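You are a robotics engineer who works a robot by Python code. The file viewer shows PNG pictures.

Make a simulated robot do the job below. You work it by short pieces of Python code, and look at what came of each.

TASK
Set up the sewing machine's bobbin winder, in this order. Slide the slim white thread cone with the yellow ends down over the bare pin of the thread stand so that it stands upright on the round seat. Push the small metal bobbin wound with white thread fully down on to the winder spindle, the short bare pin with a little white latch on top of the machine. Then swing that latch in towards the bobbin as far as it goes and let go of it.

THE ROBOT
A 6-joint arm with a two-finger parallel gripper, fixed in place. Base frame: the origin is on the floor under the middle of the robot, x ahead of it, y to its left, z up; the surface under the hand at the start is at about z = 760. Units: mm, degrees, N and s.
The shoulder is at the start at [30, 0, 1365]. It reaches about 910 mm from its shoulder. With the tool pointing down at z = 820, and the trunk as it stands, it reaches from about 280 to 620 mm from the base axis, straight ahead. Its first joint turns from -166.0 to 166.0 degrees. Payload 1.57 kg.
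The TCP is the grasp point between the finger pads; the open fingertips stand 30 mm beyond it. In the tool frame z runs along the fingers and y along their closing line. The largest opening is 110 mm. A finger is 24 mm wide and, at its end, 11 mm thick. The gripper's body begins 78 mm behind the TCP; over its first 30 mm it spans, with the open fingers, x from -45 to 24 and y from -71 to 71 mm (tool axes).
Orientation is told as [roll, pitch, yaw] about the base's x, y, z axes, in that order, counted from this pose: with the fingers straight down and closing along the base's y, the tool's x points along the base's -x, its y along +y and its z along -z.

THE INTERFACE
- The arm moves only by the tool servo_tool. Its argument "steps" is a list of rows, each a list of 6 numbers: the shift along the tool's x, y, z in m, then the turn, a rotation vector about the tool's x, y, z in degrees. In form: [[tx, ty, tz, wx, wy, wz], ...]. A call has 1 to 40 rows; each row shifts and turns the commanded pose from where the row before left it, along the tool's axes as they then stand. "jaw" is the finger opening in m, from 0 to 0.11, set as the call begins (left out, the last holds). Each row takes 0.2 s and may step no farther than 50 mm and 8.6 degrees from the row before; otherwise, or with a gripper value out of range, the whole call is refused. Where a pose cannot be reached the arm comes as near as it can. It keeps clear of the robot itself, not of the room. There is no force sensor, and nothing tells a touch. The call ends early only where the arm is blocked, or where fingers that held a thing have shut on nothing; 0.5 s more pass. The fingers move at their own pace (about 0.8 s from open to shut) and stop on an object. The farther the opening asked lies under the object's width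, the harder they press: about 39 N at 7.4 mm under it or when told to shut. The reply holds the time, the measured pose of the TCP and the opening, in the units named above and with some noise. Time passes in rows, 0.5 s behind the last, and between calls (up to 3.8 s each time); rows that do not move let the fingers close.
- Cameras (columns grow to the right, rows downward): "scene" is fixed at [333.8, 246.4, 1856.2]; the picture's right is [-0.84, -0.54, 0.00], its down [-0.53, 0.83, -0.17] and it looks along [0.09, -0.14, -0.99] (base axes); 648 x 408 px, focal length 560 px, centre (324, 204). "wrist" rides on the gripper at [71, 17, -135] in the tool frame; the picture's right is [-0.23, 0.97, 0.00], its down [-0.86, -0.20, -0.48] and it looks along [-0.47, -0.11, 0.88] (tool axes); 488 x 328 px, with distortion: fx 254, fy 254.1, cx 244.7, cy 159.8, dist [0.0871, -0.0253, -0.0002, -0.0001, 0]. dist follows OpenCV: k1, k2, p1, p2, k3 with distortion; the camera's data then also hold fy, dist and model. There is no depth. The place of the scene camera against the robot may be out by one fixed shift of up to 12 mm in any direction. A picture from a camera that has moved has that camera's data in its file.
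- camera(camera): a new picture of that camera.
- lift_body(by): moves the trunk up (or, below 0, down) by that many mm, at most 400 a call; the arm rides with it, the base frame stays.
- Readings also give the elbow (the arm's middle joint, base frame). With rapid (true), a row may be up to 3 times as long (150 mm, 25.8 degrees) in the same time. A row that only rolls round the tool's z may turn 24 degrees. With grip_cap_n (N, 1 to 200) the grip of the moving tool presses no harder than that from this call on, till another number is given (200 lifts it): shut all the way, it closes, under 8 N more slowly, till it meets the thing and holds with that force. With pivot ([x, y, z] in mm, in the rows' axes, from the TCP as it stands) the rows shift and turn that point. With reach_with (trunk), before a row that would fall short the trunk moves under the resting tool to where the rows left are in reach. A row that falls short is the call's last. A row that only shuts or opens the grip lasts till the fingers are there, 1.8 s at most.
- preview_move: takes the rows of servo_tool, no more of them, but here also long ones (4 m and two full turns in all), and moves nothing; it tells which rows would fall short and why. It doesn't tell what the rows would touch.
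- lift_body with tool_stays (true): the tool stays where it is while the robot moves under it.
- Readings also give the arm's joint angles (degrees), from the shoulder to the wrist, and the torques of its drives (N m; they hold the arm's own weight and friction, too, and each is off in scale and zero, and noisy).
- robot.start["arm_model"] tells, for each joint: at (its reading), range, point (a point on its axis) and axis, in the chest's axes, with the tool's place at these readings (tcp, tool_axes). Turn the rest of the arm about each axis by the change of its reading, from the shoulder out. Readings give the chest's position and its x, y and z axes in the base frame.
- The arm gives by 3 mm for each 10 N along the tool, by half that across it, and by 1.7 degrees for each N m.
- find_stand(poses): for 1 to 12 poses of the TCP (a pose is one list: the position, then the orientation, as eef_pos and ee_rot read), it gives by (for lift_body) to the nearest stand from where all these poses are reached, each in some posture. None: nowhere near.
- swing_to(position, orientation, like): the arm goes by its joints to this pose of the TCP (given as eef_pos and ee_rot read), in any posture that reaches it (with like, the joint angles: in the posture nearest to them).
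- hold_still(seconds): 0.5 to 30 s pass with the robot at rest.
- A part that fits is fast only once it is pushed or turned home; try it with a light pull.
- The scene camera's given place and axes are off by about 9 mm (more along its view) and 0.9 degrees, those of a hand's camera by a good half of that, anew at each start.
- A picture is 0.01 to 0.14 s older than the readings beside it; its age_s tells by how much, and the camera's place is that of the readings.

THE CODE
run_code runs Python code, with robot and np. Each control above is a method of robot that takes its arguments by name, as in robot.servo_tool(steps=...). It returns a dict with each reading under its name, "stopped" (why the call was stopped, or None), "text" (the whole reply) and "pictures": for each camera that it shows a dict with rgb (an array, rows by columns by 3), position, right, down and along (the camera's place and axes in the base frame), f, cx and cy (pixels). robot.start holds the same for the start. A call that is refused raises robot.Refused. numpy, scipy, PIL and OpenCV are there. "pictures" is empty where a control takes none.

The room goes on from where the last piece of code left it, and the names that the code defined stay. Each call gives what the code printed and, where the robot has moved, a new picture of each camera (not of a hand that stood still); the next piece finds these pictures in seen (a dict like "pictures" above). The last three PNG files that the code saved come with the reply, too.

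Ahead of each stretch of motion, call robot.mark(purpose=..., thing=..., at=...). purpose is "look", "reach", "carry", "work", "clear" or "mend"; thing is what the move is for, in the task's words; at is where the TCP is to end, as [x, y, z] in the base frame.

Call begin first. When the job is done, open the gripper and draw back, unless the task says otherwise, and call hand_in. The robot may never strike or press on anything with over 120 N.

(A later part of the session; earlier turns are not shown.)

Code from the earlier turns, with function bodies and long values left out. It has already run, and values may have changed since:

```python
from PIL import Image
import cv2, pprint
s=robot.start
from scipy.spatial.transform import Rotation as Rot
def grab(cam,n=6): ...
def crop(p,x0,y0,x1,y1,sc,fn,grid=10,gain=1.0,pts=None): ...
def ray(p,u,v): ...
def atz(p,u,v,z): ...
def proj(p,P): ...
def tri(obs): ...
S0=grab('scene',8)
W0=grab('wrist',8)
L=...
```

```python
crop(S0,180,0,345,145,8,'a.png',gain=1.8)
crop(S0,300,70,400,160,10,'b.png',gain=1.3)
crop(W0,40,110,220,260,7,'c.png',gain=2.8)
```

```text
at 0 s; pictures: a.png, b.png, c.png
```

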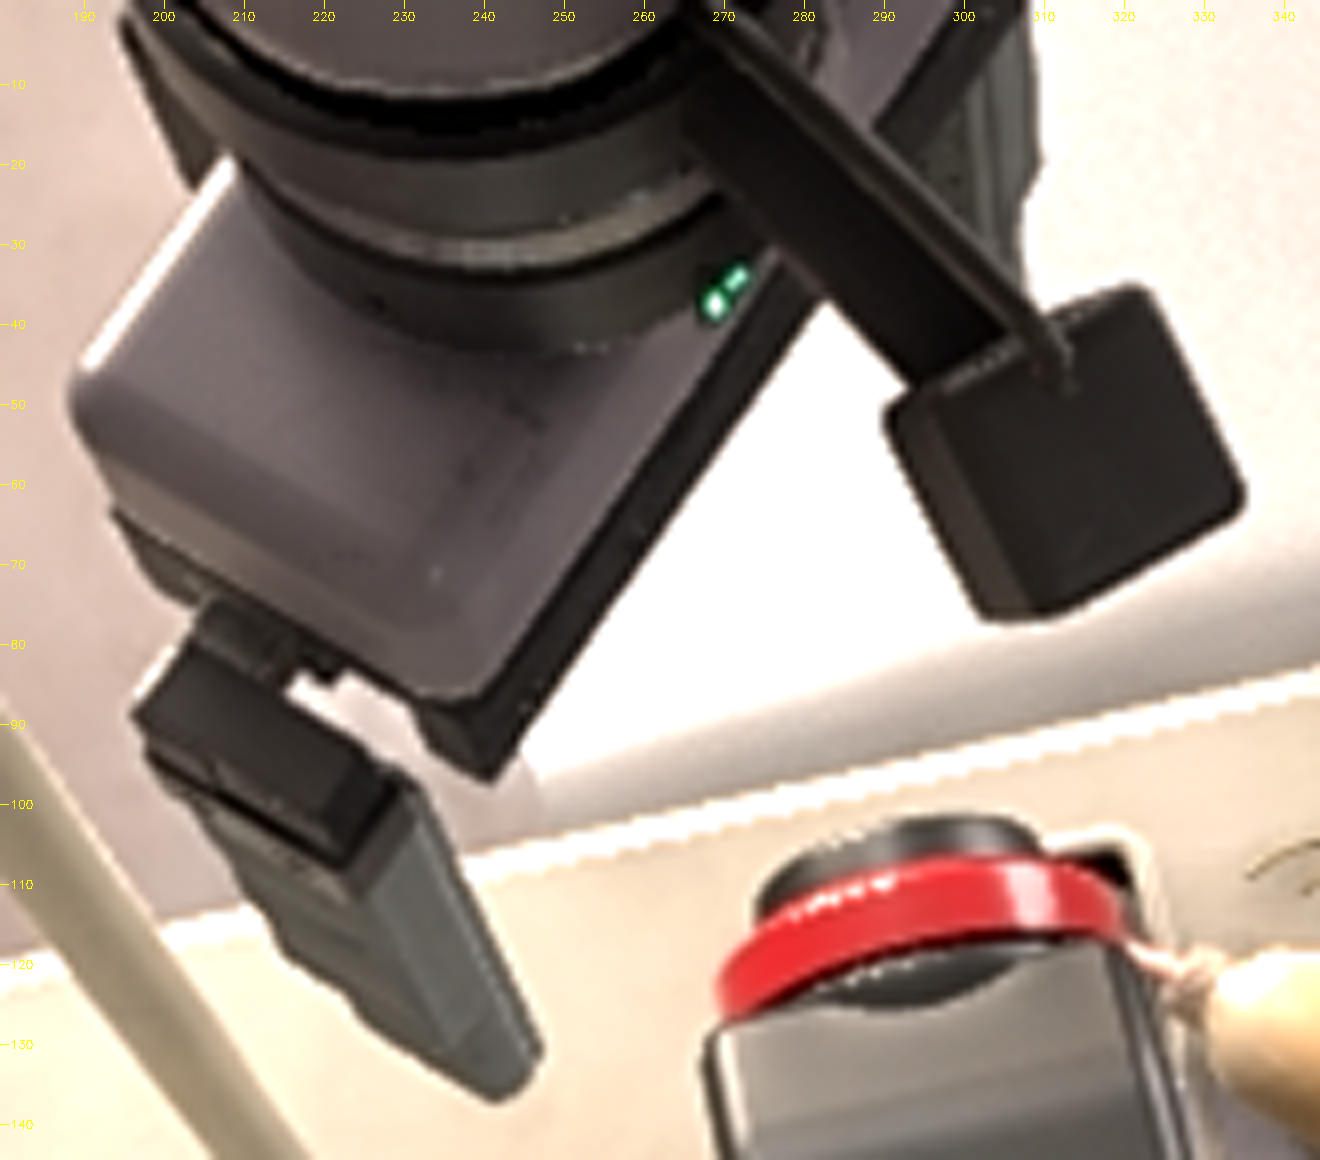

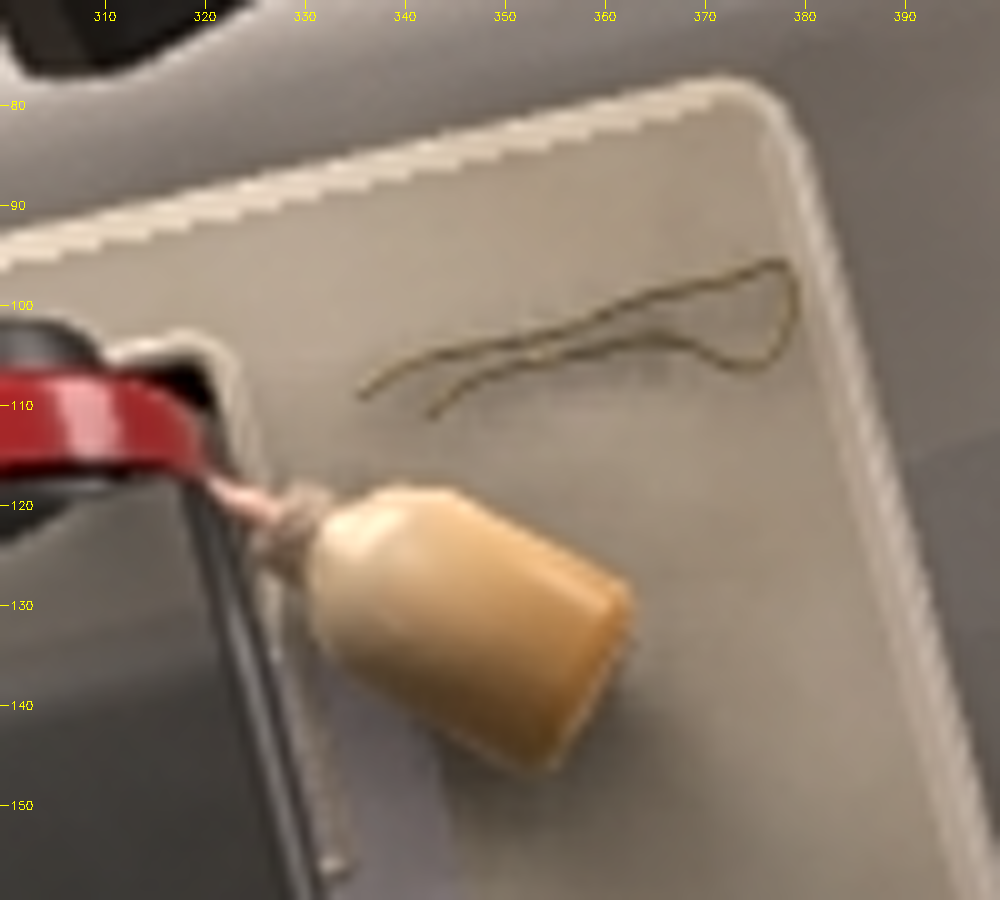

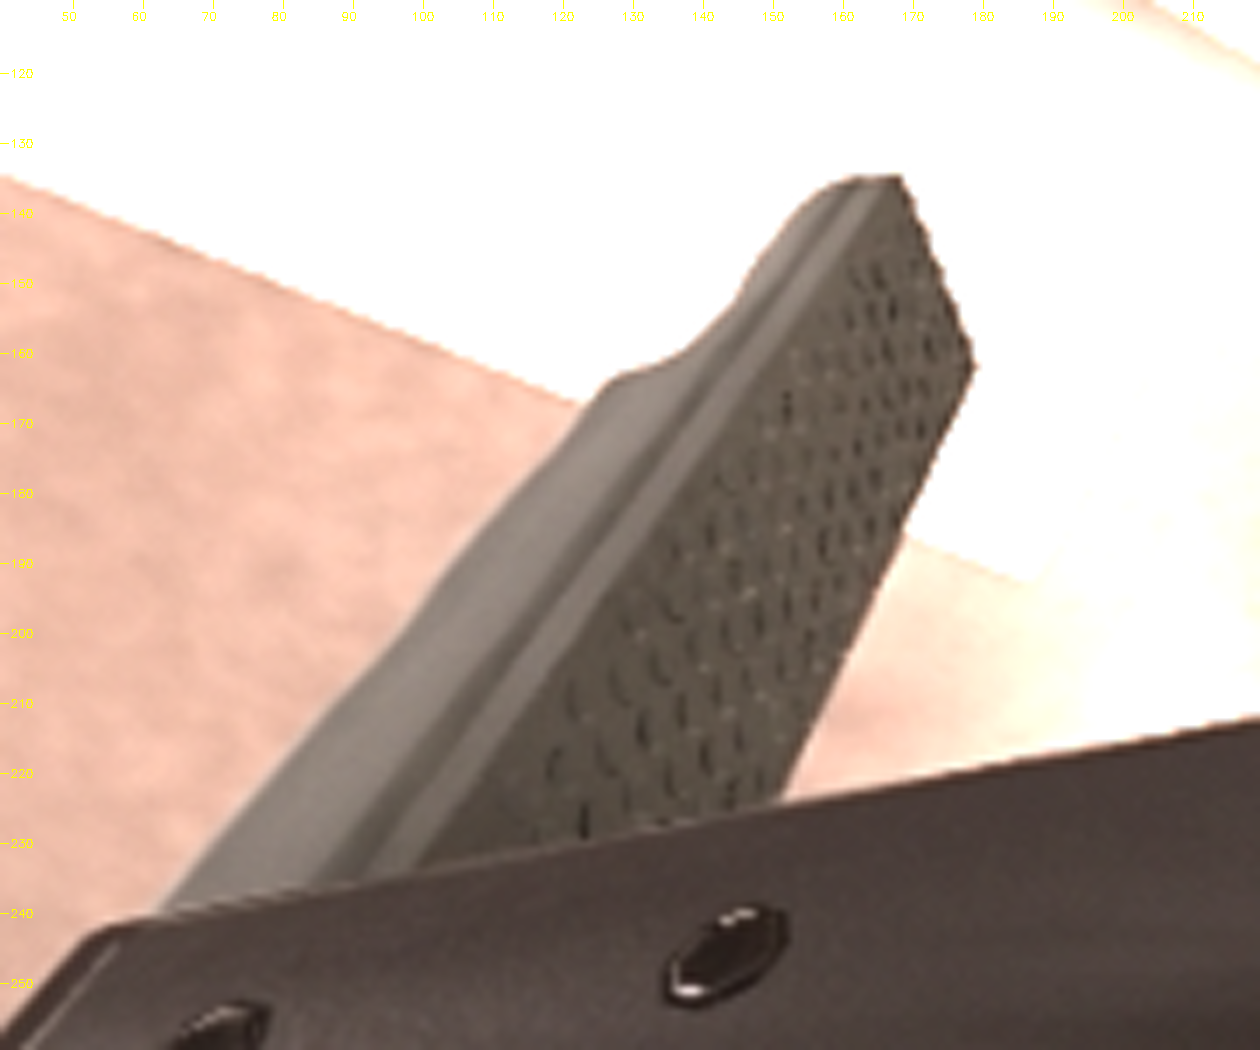

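```python
from scipy.optimize import least_squares
R0=np.diag([-1.,1,-1])
def rpy2R(r): return Rot.from_euler('xyz',r,degrees=True).as_matrix()@R0
def R2rpy(R): return Rot.from_matrix(R@R0.T).as_euler('xyz',degrees=True)
r=robot.camera(camera='wrist'); print(r.keys())
for i in range(3):
    p=robot.camera(camera='wrist')['pictures']['wrist']; print(p['position'],p['right']*100,p['along']*100)
AM=robot.start['arm_model']
def fk(q,chest=(1.6,-.5,1365.4)):
    T=np.eye(4);pts=[]
    for i in range(7):
        a=np.array(AM['axis'][i]);p=np.array(AM['point'][i])
        pts.append(T[:3,:3]@p+T[:3,3]+chest)
        if np.linalg.norm(a)>0:
            R=Rot.from_rotvec(a/np.linalg.norm(a)*np.radians(q[i]-AM['at'][i])).as_matrix()
            M=np.eye(4);M[:3,:3]=R;M[:3,3]=p-R@p;T=T@M
    return T[:3,:3]@np.array(AM['tcp'])+T[:3,3]+chest, T[:3,:3]@np.array(AM['tool_axes']).T, np.array(pts)
P0=np.array(s['eef_pos']);Rt0=rpy2R(s['ee_rot'])
def camR(p): return np.stack([p['right'],p['down'],p['along']],1)
print(Rt0.T@(W0['position']-P0)); print(Rt0.T@camR(W0)*100)
w=s['pictures']['wrist'];print(Rt0.T@(w['position']-P0)); print(Rt0.T@camR(w)*100)
for c in [(12,-55,30),(-12,-55,30),(12,55,30),(-12,55,30)]:
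    print(c,proj(W0,P0+Rt0@c),proj(S0,P0+Rt0@c))
for c in [(12,66,30),(-12,66,30),(71,17,-135),(24,50,-78),(-45,50,-78),(12,71,-78),(-12,71,-78)]: print(c,proj(S0,P0+Rt0@c))
```

```text
dict_keys(['stopped', 'text', 'taken', 'pictures'])
[ 448.1   92.  1439.6] [22.82 97.36 -0.12] [ 46.66 -11.03 -87.75]
[ 448.1   92.  1439.6] [22.82 97.36 -0.12] [ 46.66 -11.03 -87.75]
[ 448.1   92.  1439.6] [22.82 97.36 -0.12] [ 46.66 -11.03 -87.75]
[  73.3    17.66 -136.43]
[[-22.82 -85.45 -46.66]
 [ 97.36 -20.05 -10.88]
 [ -0.05 -47.92  87.77]]
[  73.3    17.66 -136.43]
[[-22.82 -85.45 -46.66]
 [ 97.36 -20.05 -10.88]
 [ -0.05 -47.92  87.77]]
(12, -55, 30) [[164.94 141.84]] [[300.16  36.47]]
(-12, -55, 30) [[176.96 169.97]] [[282.04  25.65]]
(12, 55, 30) [[320.32 107.33]] [[245.14 116.91]]
(-12, 55, 30) [[323.22 139.58]] [[226.77 105.55]]
(12, 66, 30) [[239.49 125.18]]
(-12, 66, 30) [[221.09 113.76]]
(71, 17, -135) [[304.6   50.35]]
(24, 50, -78) [[242.53  80.93]]
(-45, 50, -78) [[178.99  42.04]]
(12, 71, -78) [[218.17  93.03]]
(-12, 71, -78) [[195.92  79.3 ]]
at 0 s; pictures: none, as the robot has not moved
```

```python
Cp0=np.array([72.,17.3,-135.7]); CR0=Rot.from_matrix(Rt0.T@camR(W0)).as_matrix()
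SR0=Rot.from_matrix(camR(S0)).as_matrix(); Sp0=S0['position'].copy()
views={'W0':dict(pic=W0,P=P0,R=Rt0)}
obs=[] # (view,name,u,v,sigma)
def add(view,d,sig=0.6):
    for k,uv in d.items():
        global obs
        obs=[o for o in obs if not(o[0]==view and o[1]==k)]
        obs.append((view,k,uv[0],uv[1],uv[2] if len(uv)>2 else sig))
add('S',{'hole':(313.3,189.2),'slimtop':(209.8,294.8),'bigtop':(171.2,255.7),'seat':(182.6,204.2),'foot':(242.7,185.5),'mc1':(284.2,179.6),'mc2':(334.6,168.6,1),'tc1':(109.5,138.8,2),'tc2':(377.5,79.3,2),'th1':(335.4,109.4),'th2':(342.3,111.3),'slot':(319.7,106.2,1),'tab':(333.5,156,1)})
add('W0',{'hole':(254.3,16.3),'slimtop':(386.3,18.5),'bigtop':(409.8,66.2),'seat':(333.8,100.5),'foot':(276.5,81),'mc1':(267,48.5),'mc2':(223.5,17.8),'tc1':(310,169,2),'tc2':(138.5,68.5,2),'th1':(180,72.3),'th2':(177.3,67.2),'slot':(189.2,85,1),'tab':(208,44,1)})
toolobs=[((12,-55,30),168.3,134.7),((-12,-55,30),179,162),((12,55,30),330,98.5),((-12,55,30),331.7,129)]
sceneTool=[('W0',(12,55,30),247.3,130.5,1.5)]
zprior={'th1':(761,2),'th2':(761,2),'tc1':(757,4),'tc2':(755,5),'slot':(761,4),'foot':(768,8)}
def mk(base,pos,R):
    d=dict(base);d['position']=pos;d['right']=R[:,0];d['down']=R[:,1];d['along']=R[:,2];return d
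rv=lambda w: Rot.from_rotvec(np.radians(w)).as_matrix()
PTS={};samexy=[];samez=[]
def BA(verbose=True):
    global CAM,PTS,Cp,CR,FW
    names=sorted({o[1] for o in obs}); names=[n for n in names if sum(o[1]==n for o in obs)>1 or n in zprior or any(n in q[:2] for q in samexy+samez)]
    vs=list(views)
    def unpack(x):
        cams={'S':mk(S0,Sp0+x[0:3],SR0@rv(x[3:6]))}
        cp=Cp0+x[6:9];cr=CR0@rv(x[9:12])
        cams['T']=mk(W0,cp,cr);tp={}
        for i,v in enumerate(vs):
            d=x[14+6*i:20+6*i];P=views[v]['P']+d[:3];R=rv(d[3:])@views[v]['R']
            cams[v]=mk(views[v]['pic'],P+R@cp,R@cr);tp[v]=(P,R);cams[v]['P']=P;cams[v]['R']=R
        k=14+6*len(vs)
        return cams,tp,{n:x[k+3*i:k+3*i+3] for i,n in enumerate(names)},cp,cr
    x0=np.zeros(14+6*len(vs)+3*len(names));c0=unpack(x0)[0]
    for i,n in enumerate(names):
        o=[o for o in obs if o[1]==n][0]
        x0[14+6*len(vs)+3*i:][:3]=PTS.get(n,atz(c0[o[0]],o[2],o[3],800))
    ob=[o for o in obs if o[1] in names]
    def res(x):
        cams,tp,pts,cp,cr=unpack(x);r=[]
        for v,n,u,w,sg in ob: r+=list((proj(cams[v],pts[n])[0]-(u,w))/sg)
        for c,u,w in toolobs: r+=list((proj(cams['T'],np.array([c[0]+np.sign(c[0])*x[12],c[1],c[2]+x[13]]))[0]-(u,w))/0.6)
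        for v,c,u,w,sg in sceneTool: r+=list((proj(cams['S'],tp[v][0]+tp[v][1]@c)[0]-(u,w))/sg)
        for n,(z,sg) in zprior.items():
            if n in pts: r.append((pts[n][2]-z)/sg)
        for a,b,sg in samexy: r+=list((pts[a][:2]-pts[b][:2])/sg)
        for a,b,sg in samez: r.append((pts[a][2]-pts[b][2])/sg)
        r+=list(x[0:3]/9)+list(x[3:6]/0.7)+list(x[6:9]/4)+list(x[9:12]/0.4)+[x[12]/0.5,x[13]/0.5]
        for i in range(len(vs)): r+=list(x[14+6*i:17+6*i]/0.4)+list(x[17+6*i:20+6*i]/0.1)
        return np.array(r)
    sol=least_squares(res,x0,loss='soft_l1',f_scale=2)
    CAM,tp,PTS,Cp,CR=unpack(sol.x);FW=sol.x[12:14]
    sd=np.sqrt(np.diag(np.linalg.pinv(sol.jac.T@sol.jac)))
    if verbose:
        print('cost',round(sol.cost,1),'scene',sol.x[:6],'wrist',sol.x[6:12],'+-',sd[6:12],FW)
        r=res(sol.x)
        for i,n in enumerate(names): print(n,PTS[n].round(1),'+-',sd[14+6*len(vs)+3*i:][:3].round(1),[(o[0],(r[2*j:2*j+2]*o[4]).round(1).tolist()) for j,o in enumerate(ob) if o[1]==n and np.hypot(*r[2*j:2*j+2])>2])
        print('tool res',r[2*len(ob):][:2*len(toolobs)+2*len(sceneTool)])
BA()
```

```text
cost 10.1 scene [ 6.1  -6.81 -6.05  0.61 -0.42  0.58] wrist [-5.43 -5.27  2.32  0.01  0.03 -0.03] +- [1.01 1.14 0.88 0.33 0.33 0.19] [-1.04 -0.04]
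bigtop [ 570.2  301.9 1040.4] +- [2.5 3.2 5.7] []
foot [606.5 133.8 766.8] +- [3.7 3.2 7.2] []
hole [456.1 100.6 977.9] +- [2.  1.8 7.8] []
mc1 [504.2 111.6 976.9] +- [2.3 1.9 8.2] []
mc2 [447.   52.9 967.6] +- [ 2.   2.2 11.3] []
seat [637.8 229.4 918.5] +- [3.9 3.  8.6] []
slimtop [517.8 332.7 897.4] +- [2.8 3.9 7.9] []
slot [565.8 -87.5 760.9] +- [3.7 3.8 4. ] []
tab [486.2 -12.  763.8] +- [ 4.1  6.1 26.7] []
tc1 [892.8 193.4 756.8] +- [6.2 5.2 4. ] []
tc2 [ 499.2 -200.2  754.6] +- [4.7 5.4 5. ] []
th1 [533.4 -98.9 761.1] +- [3.3 3.4 2. ] []
th2 [ 520.  -102.2  761.1] +- [3.3 3.4 2. ] []
tool res [-0.19 -0.    0.66 -0.37 -0.47 -0.31  0.22  1.01  1.2  -0.2 ]
at 0 s; pictures: none, as the robot has not moved
```

```python
S=CAM['S']
for z in [1360,1380,1400]:
    print(z,'poletop',atz(S,130.5,32.5,z),'junc',atz(S,138,42,z),'end1',atz(S,47,110,z),'end2',atz(S,61,221,z),'rodend',atz(S,318,473,z),'eye',atz(S,-179,248,z))
for z in [990,1000,1010,1020]: print(z,'pin',atz(S,165.5,192,z))
print('spindle',atz(S,321.7,241.3,980),'latch',atz(S,306,248.5,980),atz(S,298,233.5,995),'cutter',atz(S,323,217.5,985))
print('bobbin',atz(S,202,356.5,768),'threadpin',atz(S,347,362,1030),'knob',atz(S,334,324,1000),'lamp',atz(S,332,389,1000),atz(S,281,403,1050))
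def circ(c,r,n=48): 
    t=np.linspace(0,2*np.pi,n,endpoint=False);return np.array(c)+np.stack([r*np.cos(t),r*np.sin(t),0*t],1)
b=PTS['bigtop'];sl=PTS['slimtop'];se=PTS['seat']
C=np.vstack([circ(b,17),circ([b[0],b[1],1028],50),circ([b[0],b[1],925],55),circ(sl,16),circ([sl[0],sl[1],765],23),circ(se,46),circ(se,33)])
crop(S0,130,160,270,330,6,'a.png',pts=proj(S,C));crop(W0,290,0,460,140,7,'b.png',pts=proj(CAM['W0'],C))
```

```text
1360 poletop [ 631.6   124.42 1360.  ] junc [ 620.02  128.55 1360.  ] end1 [ 652.79  227.43 1360.  ] end2 [ 580.05  303.71 1360.  ] rodend [ 275.84  360.17 1360.  ] eye [ 746.52  435.34 1360.  ]
1380 poletop [ 619.7   129.12 1380.  ] junc [ 608.59  133.08 1380.  ] end1 [ 640.03  227.93 1380.  ] end2 [ 570.25  301.09 1380.  ] rodend [ 278.45  355.25 1380.  ] eye [ 729.93  427.35 1380.  ]
1400 poletop [ 607.79  133.82 1400.  ] junc [ 597.16  137.61 1400.  ] end1 [ 627.26  228.43 1400.  ] end2 [ 560.45  298.48 1400.  ] rodend [ 281.07  350.33 1400.  ] eye [ 713.34  419.37 1400.  ]
990 pin [648.93 228.28 990.  ]
1000 pin [ 645.33  228.42 1000.  ]
1010 pin [ 641.74  228.55 1010.  ]
1020 pin [ 638.15  228.68 1020.  ]
spindle [400.34 164.04 980.  ] latch [415.14 186.46 980.  ] [436.59 174.34 995.  ] cutter [418.   131.75 985.  ]
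bobbin [491.03 447.89 768.  ] threadpin [ 275.79  294.98 1030.  ] knob [ 318.28  260.69 1000.  ] lamp [ 272.12  340.95 1000.  ] [ 325.5   387.42 1050.  ]
at 0 s; pictures: a.png, b.png
```

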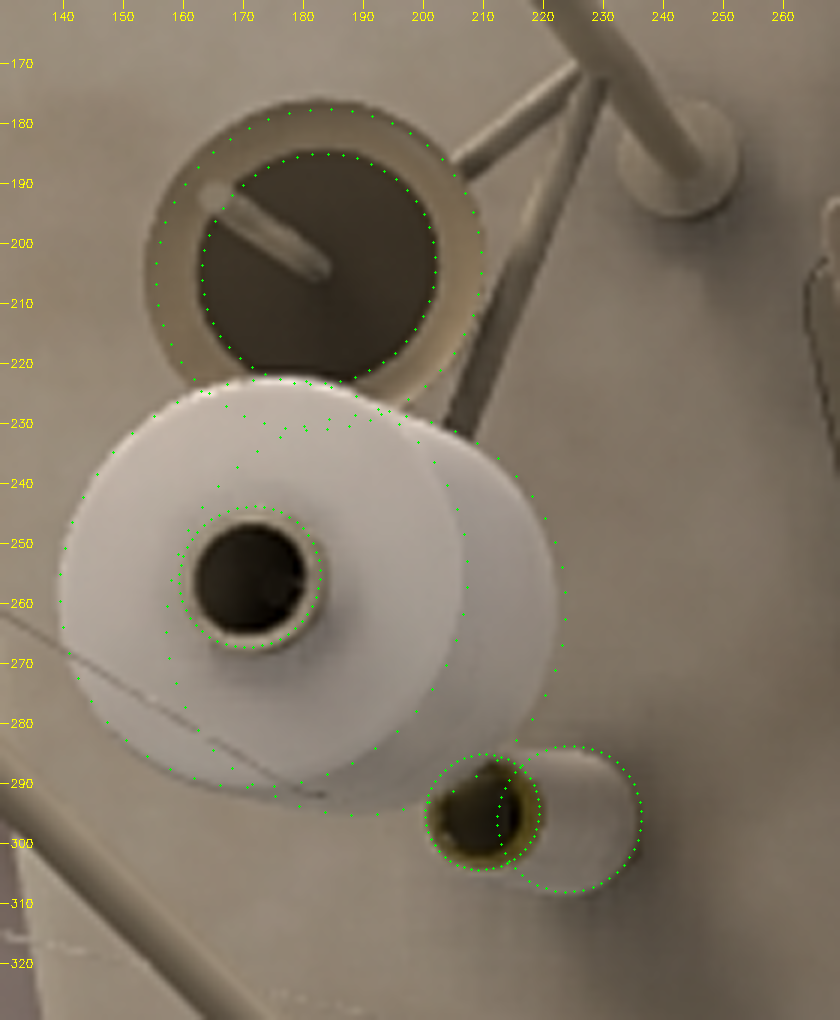

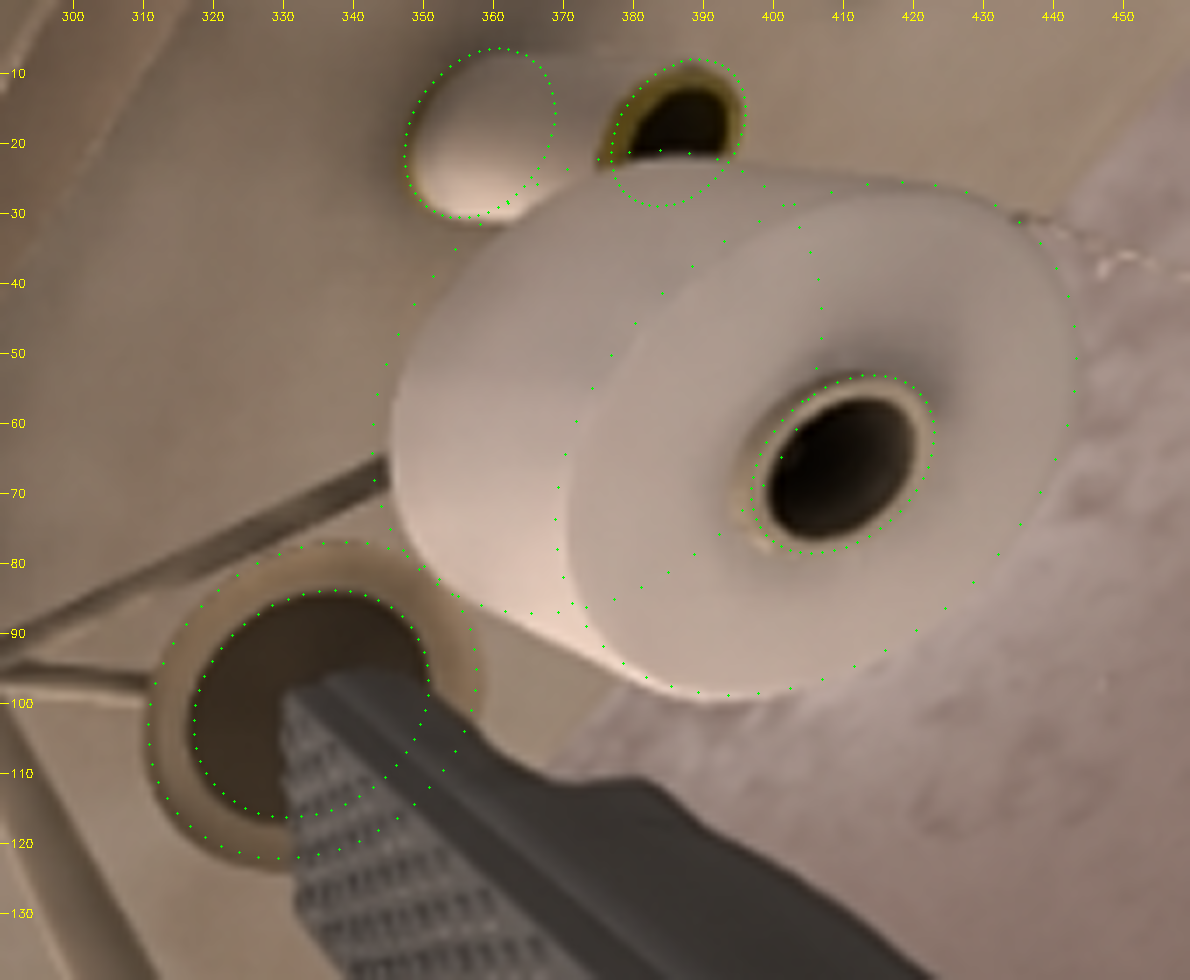

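```python
def boxpts(lo,hi,st=5,edges=False):
    ax=[np.linspace(l,h,max(2,int(np.ceil((h-l)/st))+1)) for l,h in zip(lo,hi)]
    G=np.stack(np.meshgrid(*ax,indexing='ij'),-1).reshape(-1,3)
    n=((G==np.array(lo))|(G==np.array(hi))).sum(1)
    return G[n>=(2 if edges else 1)]
def cylpts(r,z0,z1,st=10,n=24): return np.vstack([circ([0,0,z],r,n) for z in np.linspace(z0,z1,max(2,int(abs(z1-z0)/st)+1))])
def hand(op,edges=False,st=6):
    h=op/2;parts={}
    f=np.vstack([boxpts((-12,h,0),(12,h+11,30),st,edges),boxpts((-13,h,-30),(13,h+15,0),st,edges),boxpts((-14,h,-90),(14,h+17,-30),st,edges)])
    parts['fing']=np.vstack([f,f*[1,-1,1]])
    parts['body']=np.vstack([boxpts((-36,-52,-130),(24,52,-78),st,edges),boxpts((-45,-25,-135),(-30,25,-78),st,edges)])
    parts['neck']=cylpts(38,-130,-200,st=70 if edges else 10,n=48 if edges else 24)
    c=boxpts((-14,-14,-26),(14,14,2),st,edges)@CR.T+np.array([69,14,-134])
    parts['cam']=np.vstack([c,np.linspace([80,18,-152],[35,8,-175],10)])
    return parts
H=np.vstack(list(hand(110,True,2).values()))
crop(S0,170,0,350,145,8,'a.png',gain=1.8,pts=proj(S,CAM['W0']['P']+H@CAM['W0']['R'].T))
crop(S0,240,160,420,408,5,'b.png',gain=1.3)
crop(S0,400,0,648,408,3,'c.png',gain=1.8,grid=20)
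```

```text
at 0 s; pictures: a.png, b.png, c.png
```

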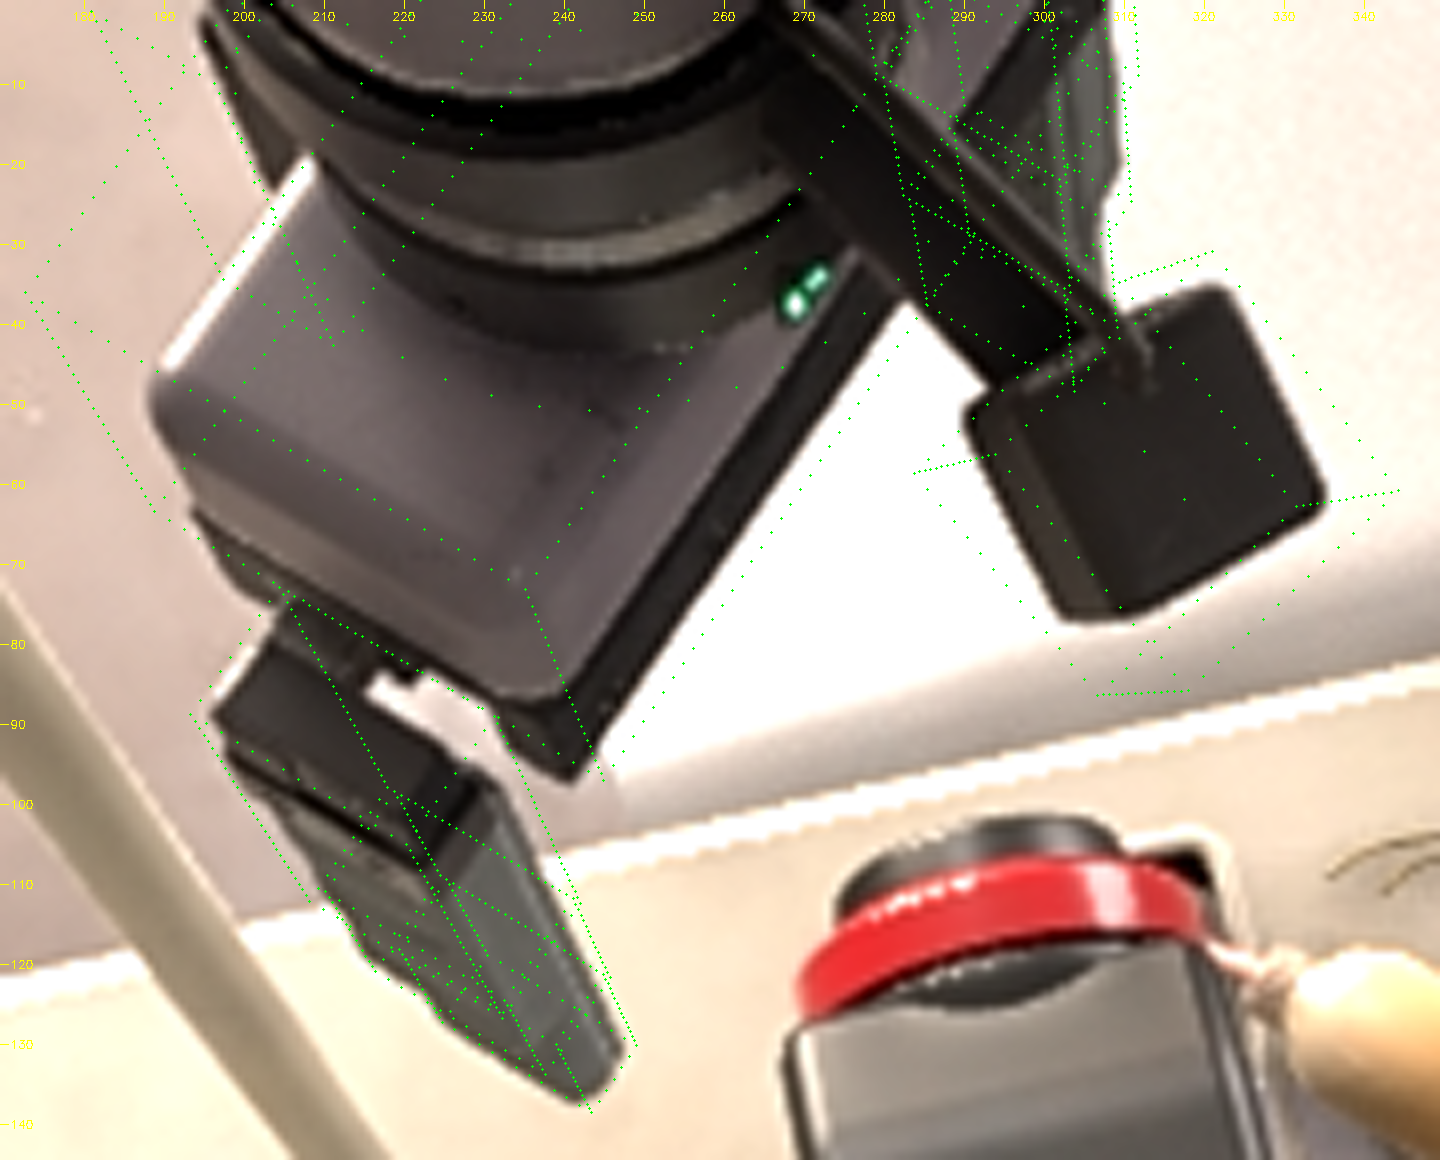

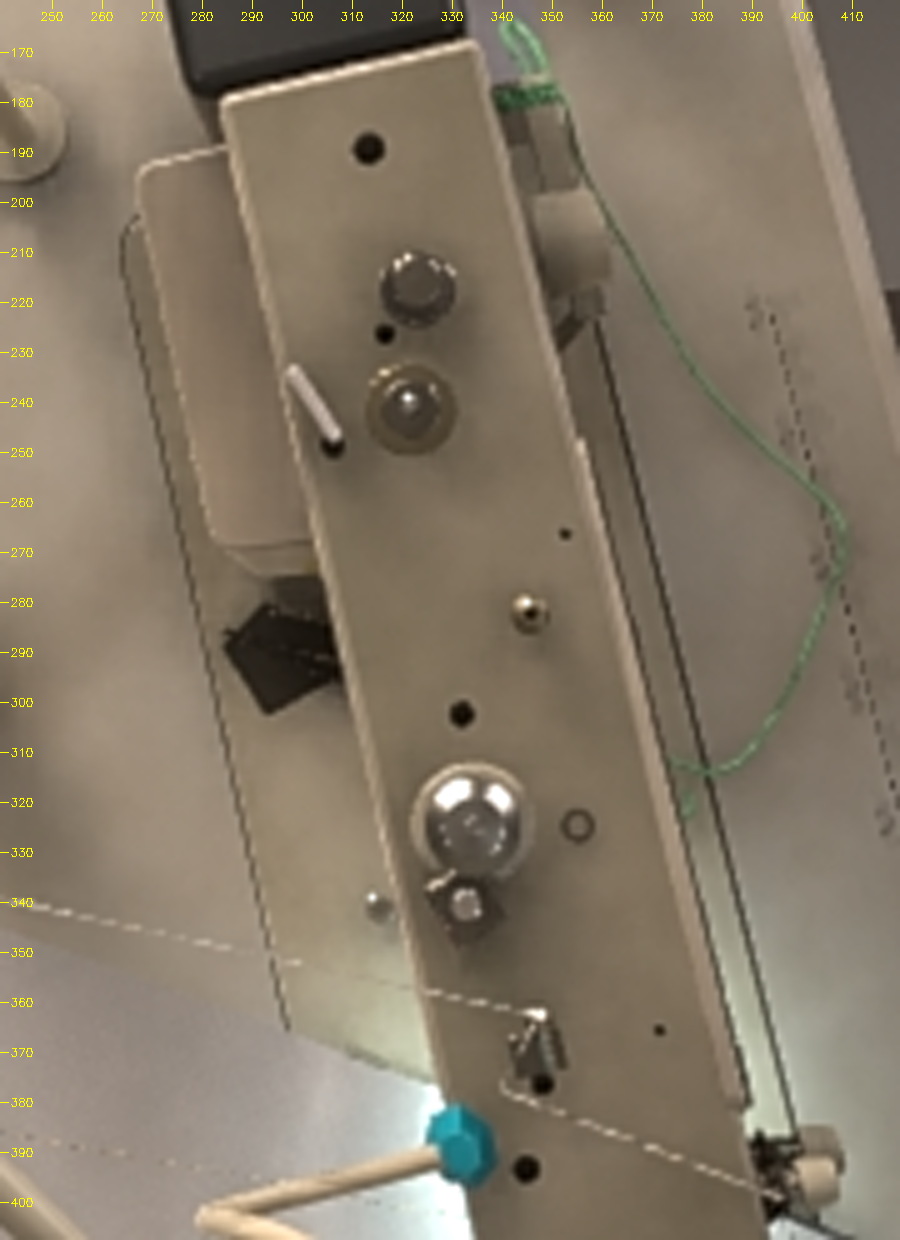

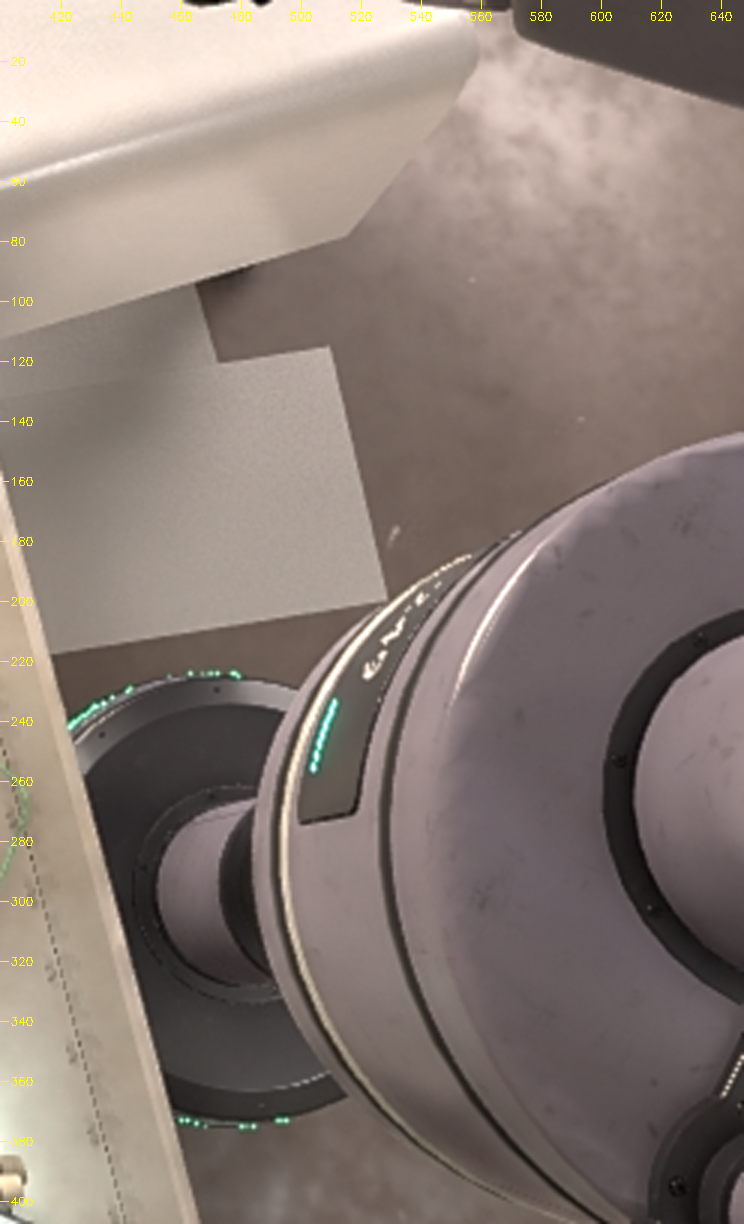

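```python
_hc={}
def hand(op,edges=False,st=5):
    if (op,edges,st) in _hc: return _hc[(op,edges,st)]
    h=op/2;parts={}
    f=np.vstack([boxpts((-12,h,0),(12,h+11,30),st,edges),boxpts((-13,h,-30),(13,h+16,0),st,edges),boxpts((-14,h,-90),(14,h+17,-30),st,edges)])
    parts['fing']=np.vstack([f,f*[1,-1,1]])
    parts['body']=np.vstack([boxpts((-34,-51,-110),(24,51,-78),st,edges),boxpts((-45,-25,-140),(-30,25,-78),st,edges)])
    parts['neck']=cylpts(36,-110,-200,st=45 if edges else 10,n=48 if edges else 24)
    c=boxpts((-13,-13,-22),(13,13,0),st,edges)@CR.T+np.array([68,13,-134])
    parts['cam']=np.vstack([c,np.linspace([80,18,-152],[35,8,-175],10)])
    _hc[(op,edges,st)]=parts
    return parts
def dseg(X,a,b):
    a=np.array(a,float);b=np.array(b,float);t=np.clip((X-a)@(b-a)/((b-a)@(b-a)),0,1);return np.linalg.norm(X-a-t[:,None]*(b-a),axis=1)
def dcyl(X,c,z0,z1,r0,r1):
    r=np.interp(X[:,2],[z0,z1],[r0,r1]);a=np.hypot(X[:,0]-c[0],X[:,1]-c[1])-r;b=np.maximum(z0-X[:,2],X[:,2]-z1)
    return np.hypot(np.maximum(a,0),np.maximum(b,0))+np.minimum(np.maximum(a,b),0)
e1=atz(S,284.2,179.6,977);e2=atz(S,334,405,977);mu=(e2-e1)/np.linalg.norm(e2-e1);mv=np.array([mu[1],-mu[0],0]);print(e1,mu,mv)
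def dbox(X,lo,hi):
    Y=np.stack([(X-e1)@mu,(X-e1)@mv,X[:,2]],1);q=np.maximum(np.array(lo)-Y,Y-np.array(hi))
    return np.linalg.norm(np.maximum(q,0),axis=1)+np.minimum(q.max(1),0)
G=dict(big=(570,302),pole=(607,134),pin=(638,229),slim=(517,333),seatz=918,bigz=1028,mz=977,H=128,thr=((730,427,1372),(276,295,1030)),lamp=[(272,341,1000),(325,387,1050)])
def OBS(X):
    return {'big':np.minimum(dcyl(X,G['big'],G['seatz']-10,G['bigz'],54,50),dcyl(X,G['big'],G['seatz']-22,G['bigz']+13,18,18)),
     'pole':dseg(X,(*G['pole'],760),(*G['pole'],1400))-8,
     'mach':np.minimum.reduce([dbox(X,(-120,-85,760),(480,0,G['mz'])),dbox(X,(0,-85,760),(140,35,945)),dcyl(X,(315,265),970,1025,28,28),dcyl(X,(276,295),970,1035,10,10)]),
     'lamp':np.minimum.reduce([dseg(X,a,b)-8 for a,b in zip(G['lamp'][:-1],G['lamp'][1:])]),
     'over':np.minimum.reduce([dseg(X,a+(1380,),b+(1380,))-6 for a,b in [((607,134),(640,228)),((607,134),(570,301)),((570,301),(278,355)),((278,355),(730,427))]]),
     'thread':dseg(X,*G['thr']),'thread2':dseg(X,(570,301,1370),(535,338,1010))}
def leanR(tilt,az,flip):
    t,a=np.radians(tilt),np.radians(az);h=np.array([np.cos(a),np.sin(a),0]);u=np.array([0,0,1.])
    z=-(np.sin(t)*h+np.cos(t)*u);x=np.cos(t)*h-np.sin(t)*u
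    if flip:x=-x
    return np.stack([x,np.cross(z,x),z],1)
def elbow(wc,sh):
    d=wc-sh;L=np.linalg.norm(d);a,b=345.2,318.9
    if L>a+b: return None
    x=(a*a-b*b+L*L)/(2*L);n=np.array([0,0,1.])-d*d[2]/L/L;n/=np.linalg.norm(n)
    return sh+d/L*x+n*np.sqrt(a*a-x*x)
def clear(P,R,op,shz=None,extra=None):
    out={}
    parts={k:(P+v@R.T,0) for k,v in hand(op).items()}
    if extra is not None: parts['held']=(P+extra@R.T,0)
    wc=P-243*R[:,2];parts['wrist']=(np.array([wc,wc+30*R[:,2]]),45)
    if shz:
        sh=np.array([31,0,shz]);e=elbow(wc,sh)
        if e is None: out['reach']=(-round(np.linalg.norm(wc-sh)-664),'')
        else: parts['fore']=(np.linspace(wc,e,20),48);parts['upper']=(np.linspace(sh,e,20),62)
    for k,(X,r) in parts.items():
        for o,d in OBS(X).items():
            m=round(float(d.min()-r))
            if o not in out or m<out[o][0]: out[o]=(m,k)
    return out
def short(c,lim=25): return {k:v for k,v in c.items() if v[0]<lim}
for flip in (0,1):
  for tilt in (15,25,35,45):
    print('flip',flip,'tilt',tilt)
    gh=105;dep=18
    for az in (150,165,180,195,210):
        R=leanR(tilt,az,flip);P=np.array([*G['slim'],760+gh])-dep*R[:,2]
        print('   pick',az,short(clear(P,R,56,1250)))
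    for az in (170,185,200,215,290,305):
        R=leanR(tilt,az,flip);P=np.array([*G['pin'],918+gh])-dep*R[:,2]
        print('   place',az,short(clear(P,R,46,1250)),short(clear(P+[0,0,112],R,36,1250)))
```

```text
[503.67 111.46 977.  ] [-0.7   0.71  0.  ] [0.71 0.7  0.  ]
flip 0 tilt 15
   pick 150 {'big': (-9, 'body'), 'thread': (-43, 'fore'), 'thread2': (6, 'body')}
   pick 165 {'big': (-11, 'body'), 'thread': (-41, 'fore'), 'thread2': (8, 'body')}
   pick 180 {'big': (-17, 'body'), 'thread': (-28, 'fore'), 'thread2': (10, 'body')}
   pick 195 {'big': (-21, 'body'), 'thread': (-12, 'fore'), 'thread2': (11, 'body')}
   pick 210 {'big': (-30, 'body'), 'thread': (5, 'fore'), 'thread2': (10, 'body')}
   place 170 {'big': (18, 'fing'), 'thread2': (22, 'fore')} {'over': (-40, 'fore'), 'thread2': (15, 'fore')}
   place 185 {'big': (13, 'fing')} {'over': (-36, 'fore')}
   place 200 {'big': (12, 'fing'), 'pole': (20, 'body')} {'pole': (20, 'body'), 'over': (-36, 'fore')}
   place 215 {'big': (13, 'fing'), 'pole': (5, 'fore')} {'pole': (5, 'fore'), 'over': (-40, 'fore')}
   place 290 {'pole': (-38, 'fore')} {'reach': (-2, ''), 'pole': (10, 'wrist'), 'over': (-10, 'wrist')}
   place 305 {'reach': (-5, ''), 'pole': (21, 'body')} {'reach': (-19, ''), 'pole': (21, 'body'), 'over': (0, 'wrist')}
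flip 0 tilt 25
   pick 150 {'big': (9, 'body'), 'thread': (-14, 'fore')}
   pick 165 {'big': (7, 'body'), 'thread': (-31, 'fore')}
   pick 180 {'big': (1, 'body'), 'thread': (-41, 'fore')}
   pick 195 {'big': (-5, 'body'), 'thread': (-16, 'fore')}
   pick 210 {'big': (-12, 'body'), 'mach': (18, 'cam'), 'thread': (12, 'fore')}
   place 170 {'big': (15, 'fing'), 'thread2': (23, 'fore')} {'over': (-2, 'fore'), 'thread2': (18, 'wrist')}
   place 185 {'big': (10, 'fing')} {'over': (5, 'fore')}
   place 200 {'big': (9, 'fing'), 'pole': (20, 'body')} {'pole': (20, 'body'), 'over': (5, 'fore')}
   place 215 {'big': (12, 'fing'), 'pole': (2, 'body')} {'pole': (2, 'body'), 'over': (-2, 'fore')}
   place 290 {'pole': (-34, 'fore')} {'reach': (-4, ''), 'pole': (3, 'body'), 'over': (17, 'wrist')}
   place 305 {'reach': (-21, ''), 'pole': (21, 'body')} {'reach': (-31, ''), 'pole': (21, 'body')}
flip 0 tilt 35
   pick 150 {'big': (22, 'fing'), 'lamp': (14, 'fore'), 'thread': (10, 'fore')}
   pick 165 {'big': (17, 'fing'), 'lamp': (2, 'fore'), 'thread': (-10, 'fore')}
   pick 180 {'big': (11, 'fing'), 'lamp': (18, 'fore'), 'thread': (-40, 'fore')}
   pick 195 {'big': (3, 'fing'), 'mach': (16, 'wrist'), 'thread': (-18, 'fore')}
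   pick 210 {'big': (-4, 'fing'), 'mach': (2, 'cam'), 'thread': (21, 'fore')}
   place 170 {'big': (12, 'fing')} {'over': (13, 'fore'), 'thread2': (20, 'body')}
   place 185 {'big': (7, 'fing')} {}
   place 200 {'big': (6, 'fing'), 'pole': (20, 'body')} {'pole': (20, 'body')}
   place 215 {'big': (10, 'fing'), 'pole': (1, 'body')} {'pole': (1, 'body')}
   place 290 {'reach': (0, ''), 'pole': (3, 'body')} {'reach': (-7, ''), 'pole': (3, 'body')}
   place 305 {'reach': (-37, ''), 'pole': (21, 'body')} {'reach': (-44, ''), 'pole': (21, 'body')}
flip 0 tilt 45
   pick 150 {'lamp': (-17, 'fore')}
   pick 165 {'big': (22, 'fing'), 'lamp': (-41, 'fore'), 'thread': (5, 'fore')}
   pick 180 {'big': (17, 'fing'), 'mach': (1, 'fore'), 'lamp': (-7, 'fore'), 'thread': (-31, 'fore')}
   pick 195 {'big': (10, 'fing'), 'mach': (-23, 'fore'), 'thread': (-19, 'fore')}
   pick 210 {'big': (1, 'fing'), 'mach': (-16, 'fore')}
   place 170 {'big': (7, 'fing')} {'thread2': (21, 'body')}
   place 185 {'big': (4, 'fing')} {}
   place 200 {'big': (5, 'fing'), 'pole': (20, 'body')} {'pole': (20, 'body')}
   place 215 {'big': (10, 'fing'), 'pole': (1, 'body')} {'pole': (1, 'body')}
   place 290 {'reach': (-10, ''), 'pole': (3, 'body')} {'reach': (-12, ''), 'pole': (3, 'body')}
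   place 305 {'reach': (-54, ''), 'pole': (21, 'body')} {'reach': (-56, ''), 'pole': (21, 'body')}
flip 1 tilt 15
   pick 150 {'big': (-2, 'cam'), 'thread': (-43, 'fore'), 'thread2': (10, 'cam')}
   pick 165 {'big': (-2, 'cam'), 'thread': (-41, 'fore'), 'thread2': (6, 'cam')}
   pick 180 {'big': (-3, 'cam'), 'thread': (-28, 'fore'), 'thread2': (1, 'cam')}
   pick 195 {'big': (-10, 'fing'), 'thread': (-12, 'fore'), 'thread2': (0, 'cam')}
   pick 210 {'big': (-20, 'body'), 'thread': (5, 'fore'), 'thread2': (1, 'cam')}
   place 170 {'big': (18, 'fing'), 'thread2': (22, 'fore')} {'over': (-40, 'fore'), 'thread2': (15, 'fore')}
   place 185 {'big': (13, 'fing')} {'over': (-36, 'fore')}
   place 200 {'big': (12, 'fing'), 'pole': (20, 'body')} {'pole': (20, 'body'), 'over': (-36, 'fore')}
   place 215 {'big': (13, 'fing'), 'pole': (5, 'fore')} {'pole': (5, 'fore'), 'over': (-40, 'fore')}
   place 290 {'pole': (-38, 'fore')} {'reach': (-2, ''), 'pole': (9, 'body'), 'over': (-10, 'wrist')}
   place 305 {'reach': (-5, ''), 'pole': (21, 'body')} {'reach': (-19, ''), 'pole': (21, 'body'), 'over': (0, 'wrist')}
flip 1 tilt 25
   pick 150 {'big': (3, 'cam'), 'thread': (-14, 'fore'), 'thread2': (16, 'cam')}
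   pick 165 {'big': (2, 'cam'), 'thread': (-31, 'fore'), 'thread2': (12, 'cam')}
   pick 180 {'big': (1, 'cam'), 'thread': (-41, 'fore'), 'thread2': (9, 'cam')}
   pick 195 {'big': (-3, 'fing'), 'thread': (-16, 'fore'), 'thread2': (7, 'cam')}
   pick 210 {'big': (-11, 'fing'), 'thread': (12, 'fore'), 'thread2': (7, 'cam')}
   place 170 {'big': (15, 'fing'), 'thread2': (23, 'fore')} {'over': (-2, 'fore'), 'thread2': (18, 'wrist')}
   place 185 {'big': (10, 'fing')} {'over': (5, 'fore')}
   place 200 {'big': (9, 'fing'), 'pole': (20, 'body')} {'pole': (20, 'body'), 'over': (5, 'fore')}
   place 215 {'big': (12, 'fing'), 'pole': (1, 'body')} {'pole': (1, 'body'), 'over': (-2, 'fore')}
   place 290 {'pole': (-34, 'fore')} {'reach': (-4, ''), 'pole': (3, 'body'), 'over': (17, 'wrist')}
   place 305 {'reach': (-21, ''), 'pole': (21, 'body')} {'reach': (-31, ''), 'pole': (21, 'body')}
flip 1 tilt 35
   pick 150 {'big': (22, 'fing'), 'lamp': (14, 'fore'), 'thread': (10, 'fore')}
   pick 165 {'big': (17, 'fing'), 'lamp': (2, 'fore'), 'thread': (-10, 'fore')}
   pick 180 {'big': (11, 'fing'), 'lamp': (18, 'fore'), 'thread': (-40, 'fore')}
   pick 195 {'big': (3, 'fing'), 'mach': (16, 'wrist'), 'thread': (-18, 'fore')}
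   pick 210 {'big': (-4, 'fing'), 'mach': (19, 'body'), 'thread': (21, 'fore')}
   place 170 {'big': (12, 'fing')} {'over': (13, 'fore'), 'thread2': (20, 'body')}
   place 185 {'big': (7, 'fing')} {}
   place 200 {'big': (6, 'fing'), 'pole': (20, 'body')} {'pole': (20, 'body')}
   place 215 {'big': (10, 'fing'), 'pole': (1, 'body')} {'pole': (1, 'body')}
   place 290 {'reach': (0, ''), 'pole': (3, 'body')} {'reach': (-7, ''), 'pole': (3, 'body')}
   place 305 {'reach': (-37, ''), 'pole': (21, 'body')} {'reach': (-44, ''), 'pole': (21, 'body')}
flip 1 tilt 45
   pick 150 {'lamp': (-17, 'fore')}
   pick 165 {'big': (22, 'fing'), 'lamp': (-41, 'fore'), 'thread': (5, 'fore')}
   pick 180 {'big': (17, 'fing'), 'mach': (1, 'fore'), 'lamp': (-7, 'fore'), 'thread': (-31, 'fore')}
   pick 195 {'big': (10, 'fing'), 'mach': (-23, 'fore'), 'thread': (-19, 'fore')}
   pick 210 {'big': (1, 'fing'), 'mach': (-16, 'fore')}
   place 170 {'big': (7, 'fing')} {'thread2': (21, 'body')}
   place 185 {'big': (4, 'fing')} {}
   place 200 {'big': (5, 'fing'), 'pole': (20, 'body')} {'pole': (20, 'body')}
   place 215 {'big': (10, 'fing'), 'pole': (1, 'body')} {'pole': (1, 'body')}
   place 290 {'reach': (-10, ''), 'pole': (3, 'body')} {'reach': (-12, ''), 'pole': (3, 'body')}
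   place 305 {'reach': (-54, ''), 'pole': (21, 'body')} {'reach': (-56, ''), 'pole': (21, 'body')}
at 0 s; pictures: none, as the robot has not moved
```

```python
from scipy.interpolate import PchipInterpolator
ST=dict(P=P0.copy(),R=Rt0.copy(),r=s)
def upd(r,pr=True):
    ST['P']=np.array(r['eef_pos'],float);ST['R']=rpy2R(r['ee_rot']);ST['r']=r
    if pr: print(r['text'])
    return r
def path(wps,v=35,w=6.5,start=None):
    P,R=start if start else (ST['P'],ST['R'])
    Ps=[P]+[np.array(p,float) for p,_ in wps];Rs=[R]+[r for _,r in wps]
    W=[Rot.from_matrix(r@R.T).as_rotvec() for r in Rs]
    t=[0]
    for i in range(1,len(Ps)): t.append(t[-1]+max(1e-3,np.linalg.norm(Ps[i]-Ps[i-1])/v,np.degrees(Rot.from_matrix(Rs[i]@Rs[i-1].T).magnitude())/w))
    f=PchipInterpolator(t,np.hstack([Ps,W]))
    n=int(np.ceil(t[-1]))+(1 if t[-1]>1.5 else 0)
    wt=np.ones(n)
    if n>2: wt[0]=0.55;wt[-1]=0.45
    Y=f(np.minimum(np.cumsum(wt)/wt.sum()*t[-1],t[-1]))
    return [(P,R)]+[(y[:3],Rot.from_rotvec(y[3:]).as_matrix()@R) for y in Y]
def rows(ps): return [[float(x) for x in list(a[1].T@(b[0]-a[0])/1000)+list(Rot.from_matrix(a[1].T@b[1]).as_rotvec(degrees=True))] for a,b in zip(ps[:-1],ps[1:])]
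def chk(ps,op,shz=None,extra=None):
    out={}
    for i,(P,R) in enumerate(ps):
        for k,v in clear(P,R,op,shz or ST['r']['chest position'][2],extra).items():
            if k not in out or v[0]<out[k][0]: out[k]=v+(i,)
    return out
def run(ps,**k): return upd(robot.servo_tool(steps=rows(ps),**k))
def snap(name,n=6):
    p=grab('wrist',n);R=Rot.from_matrix(camR(p)).as_matrix()@CR0.T
    P=p['position']-R@(Rt0.T@(W0['position']-P0))
    print('pose from picture',P,R2rpy(R),'reading',ST['P'],R2rpy(ST['R']))
    views[name]=dict(pic=p,P=(P+ST['P'])/2,R=Rot.from_matrix([R,ST['R']]).mean().as_matrix(),Pp=P,Rp=R,Pr=ST['P'],Rr=ST['R'],r=ST['r'],sc=grab('scene',4))
    v=views[name];CAM[name]=mk(p,v['P']+v['R']@Cp,v['R']@CR);CAM[name]['P']=v['P'];CAM[name]['R']=v['R']
    return p
RA=leanR(4,205,0);PA=np.array([405,135,1325.])
ps=path([(PA,RA)]);print(len(ps),chk(ps,110));print(robot.preview_move(steps=rows(ps))['text'])
for dz in (0,-190):
    c=mk(W0,PA+[0,0,dz]+RA@Cp,RA@CR)
    print(proj(c,np.array([[400,164,980],[638,229,918],[638,229,1019],[517,333,888],[491,448,768],[400,331,1125],[325,387,1050]])))
print(atz(S,484,285,1100),atz(S,484,285,1000))
```

```text
6 {'big': (271, 'fing', 0), 'pole': (44, 'body', 0), 'mach': (277, 'fing', 5), 'lamp': (307, 'fing', 5), 'over': (46, 'body', 0), 'thread': (205, 'fing', 4), 'thread2': (156, 'fing', 1)}
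every row is in reach
[[260.48  49.08]
 [261.16 153.67]
 [264.54 178.22]
 [315.82 111.09]
 [348.7   93.09]
 [393.06  95.22]
 [432.96  32.45]]
[[272.19  80.23]
 [268.61 207.42]
 [275.35 255.24]
 [343.77 152.77]
 [381.58 121.9 ]
 [540.53 187.29]
 [588.09  62.65]]
[ 179.03  110.49 1100.  ] [ 157.58   93.28 1000.  ]
at 0 s; pictures: scene, wrist
```

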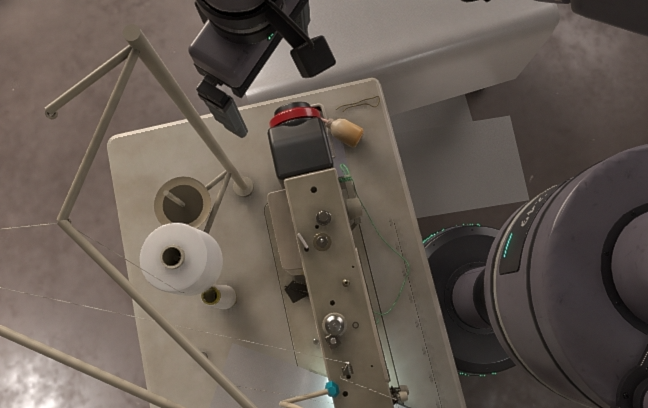

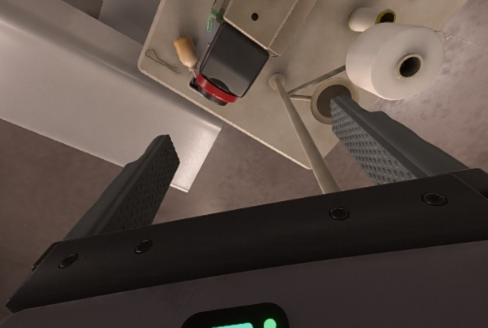

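```python
ring=[(484,290),(493,246),(520,205),(560,182),(492,335),(515,364),(560,393)]
for z in (900,950,1000,1050,1100,1150,1200):
    print(z,[round(float(np.hypot(*atz(S,*q,z)[:2]))) for q in ring],proj(S,np.array([0,0,z])))
print([atz(S,*q,760).round() for q in [(381,90),(410,217),(430,290),(466,405)]])
C=np.vstack([circ([0,0,900],155,100),circ([0,0,1000],183,100),circ([0,0,1100],210,100)])
crop(S0,400,100,648,408,3,'c.png',gain=1.8,grid=20,pts=proj(S,C))
```

```text
900 [156, 155, 168, 184, 164, 164, 171] [[577.75 289.41]]
950 [170, 166, 170, 176, 176, 172, 170] [[591.55 288.6 ]]
1000 [183, 178, 175, 172, 188, 181, 171] [[606.97 287.7 ]]
1050 [197, 190, 182, 170, 200, 191, 175] [[624.33 286.69]]
1100 [211, 203, 190, 172, 213, 202, 182] [[643.99 285.54]]
1150 [224, 216, 200, 177, 226, 214, 190] [[666.46 284.23]]
1200 [238, 229, 211, 185, 239, 226, 200] [[692.38 282.72]]
[array([ 477., -183.,  760.]), array([294.,  13., 760.]), array([189., 115., 760.]), array([ 27., 262., 760.])]
at 0 s; pictures: c.png
```

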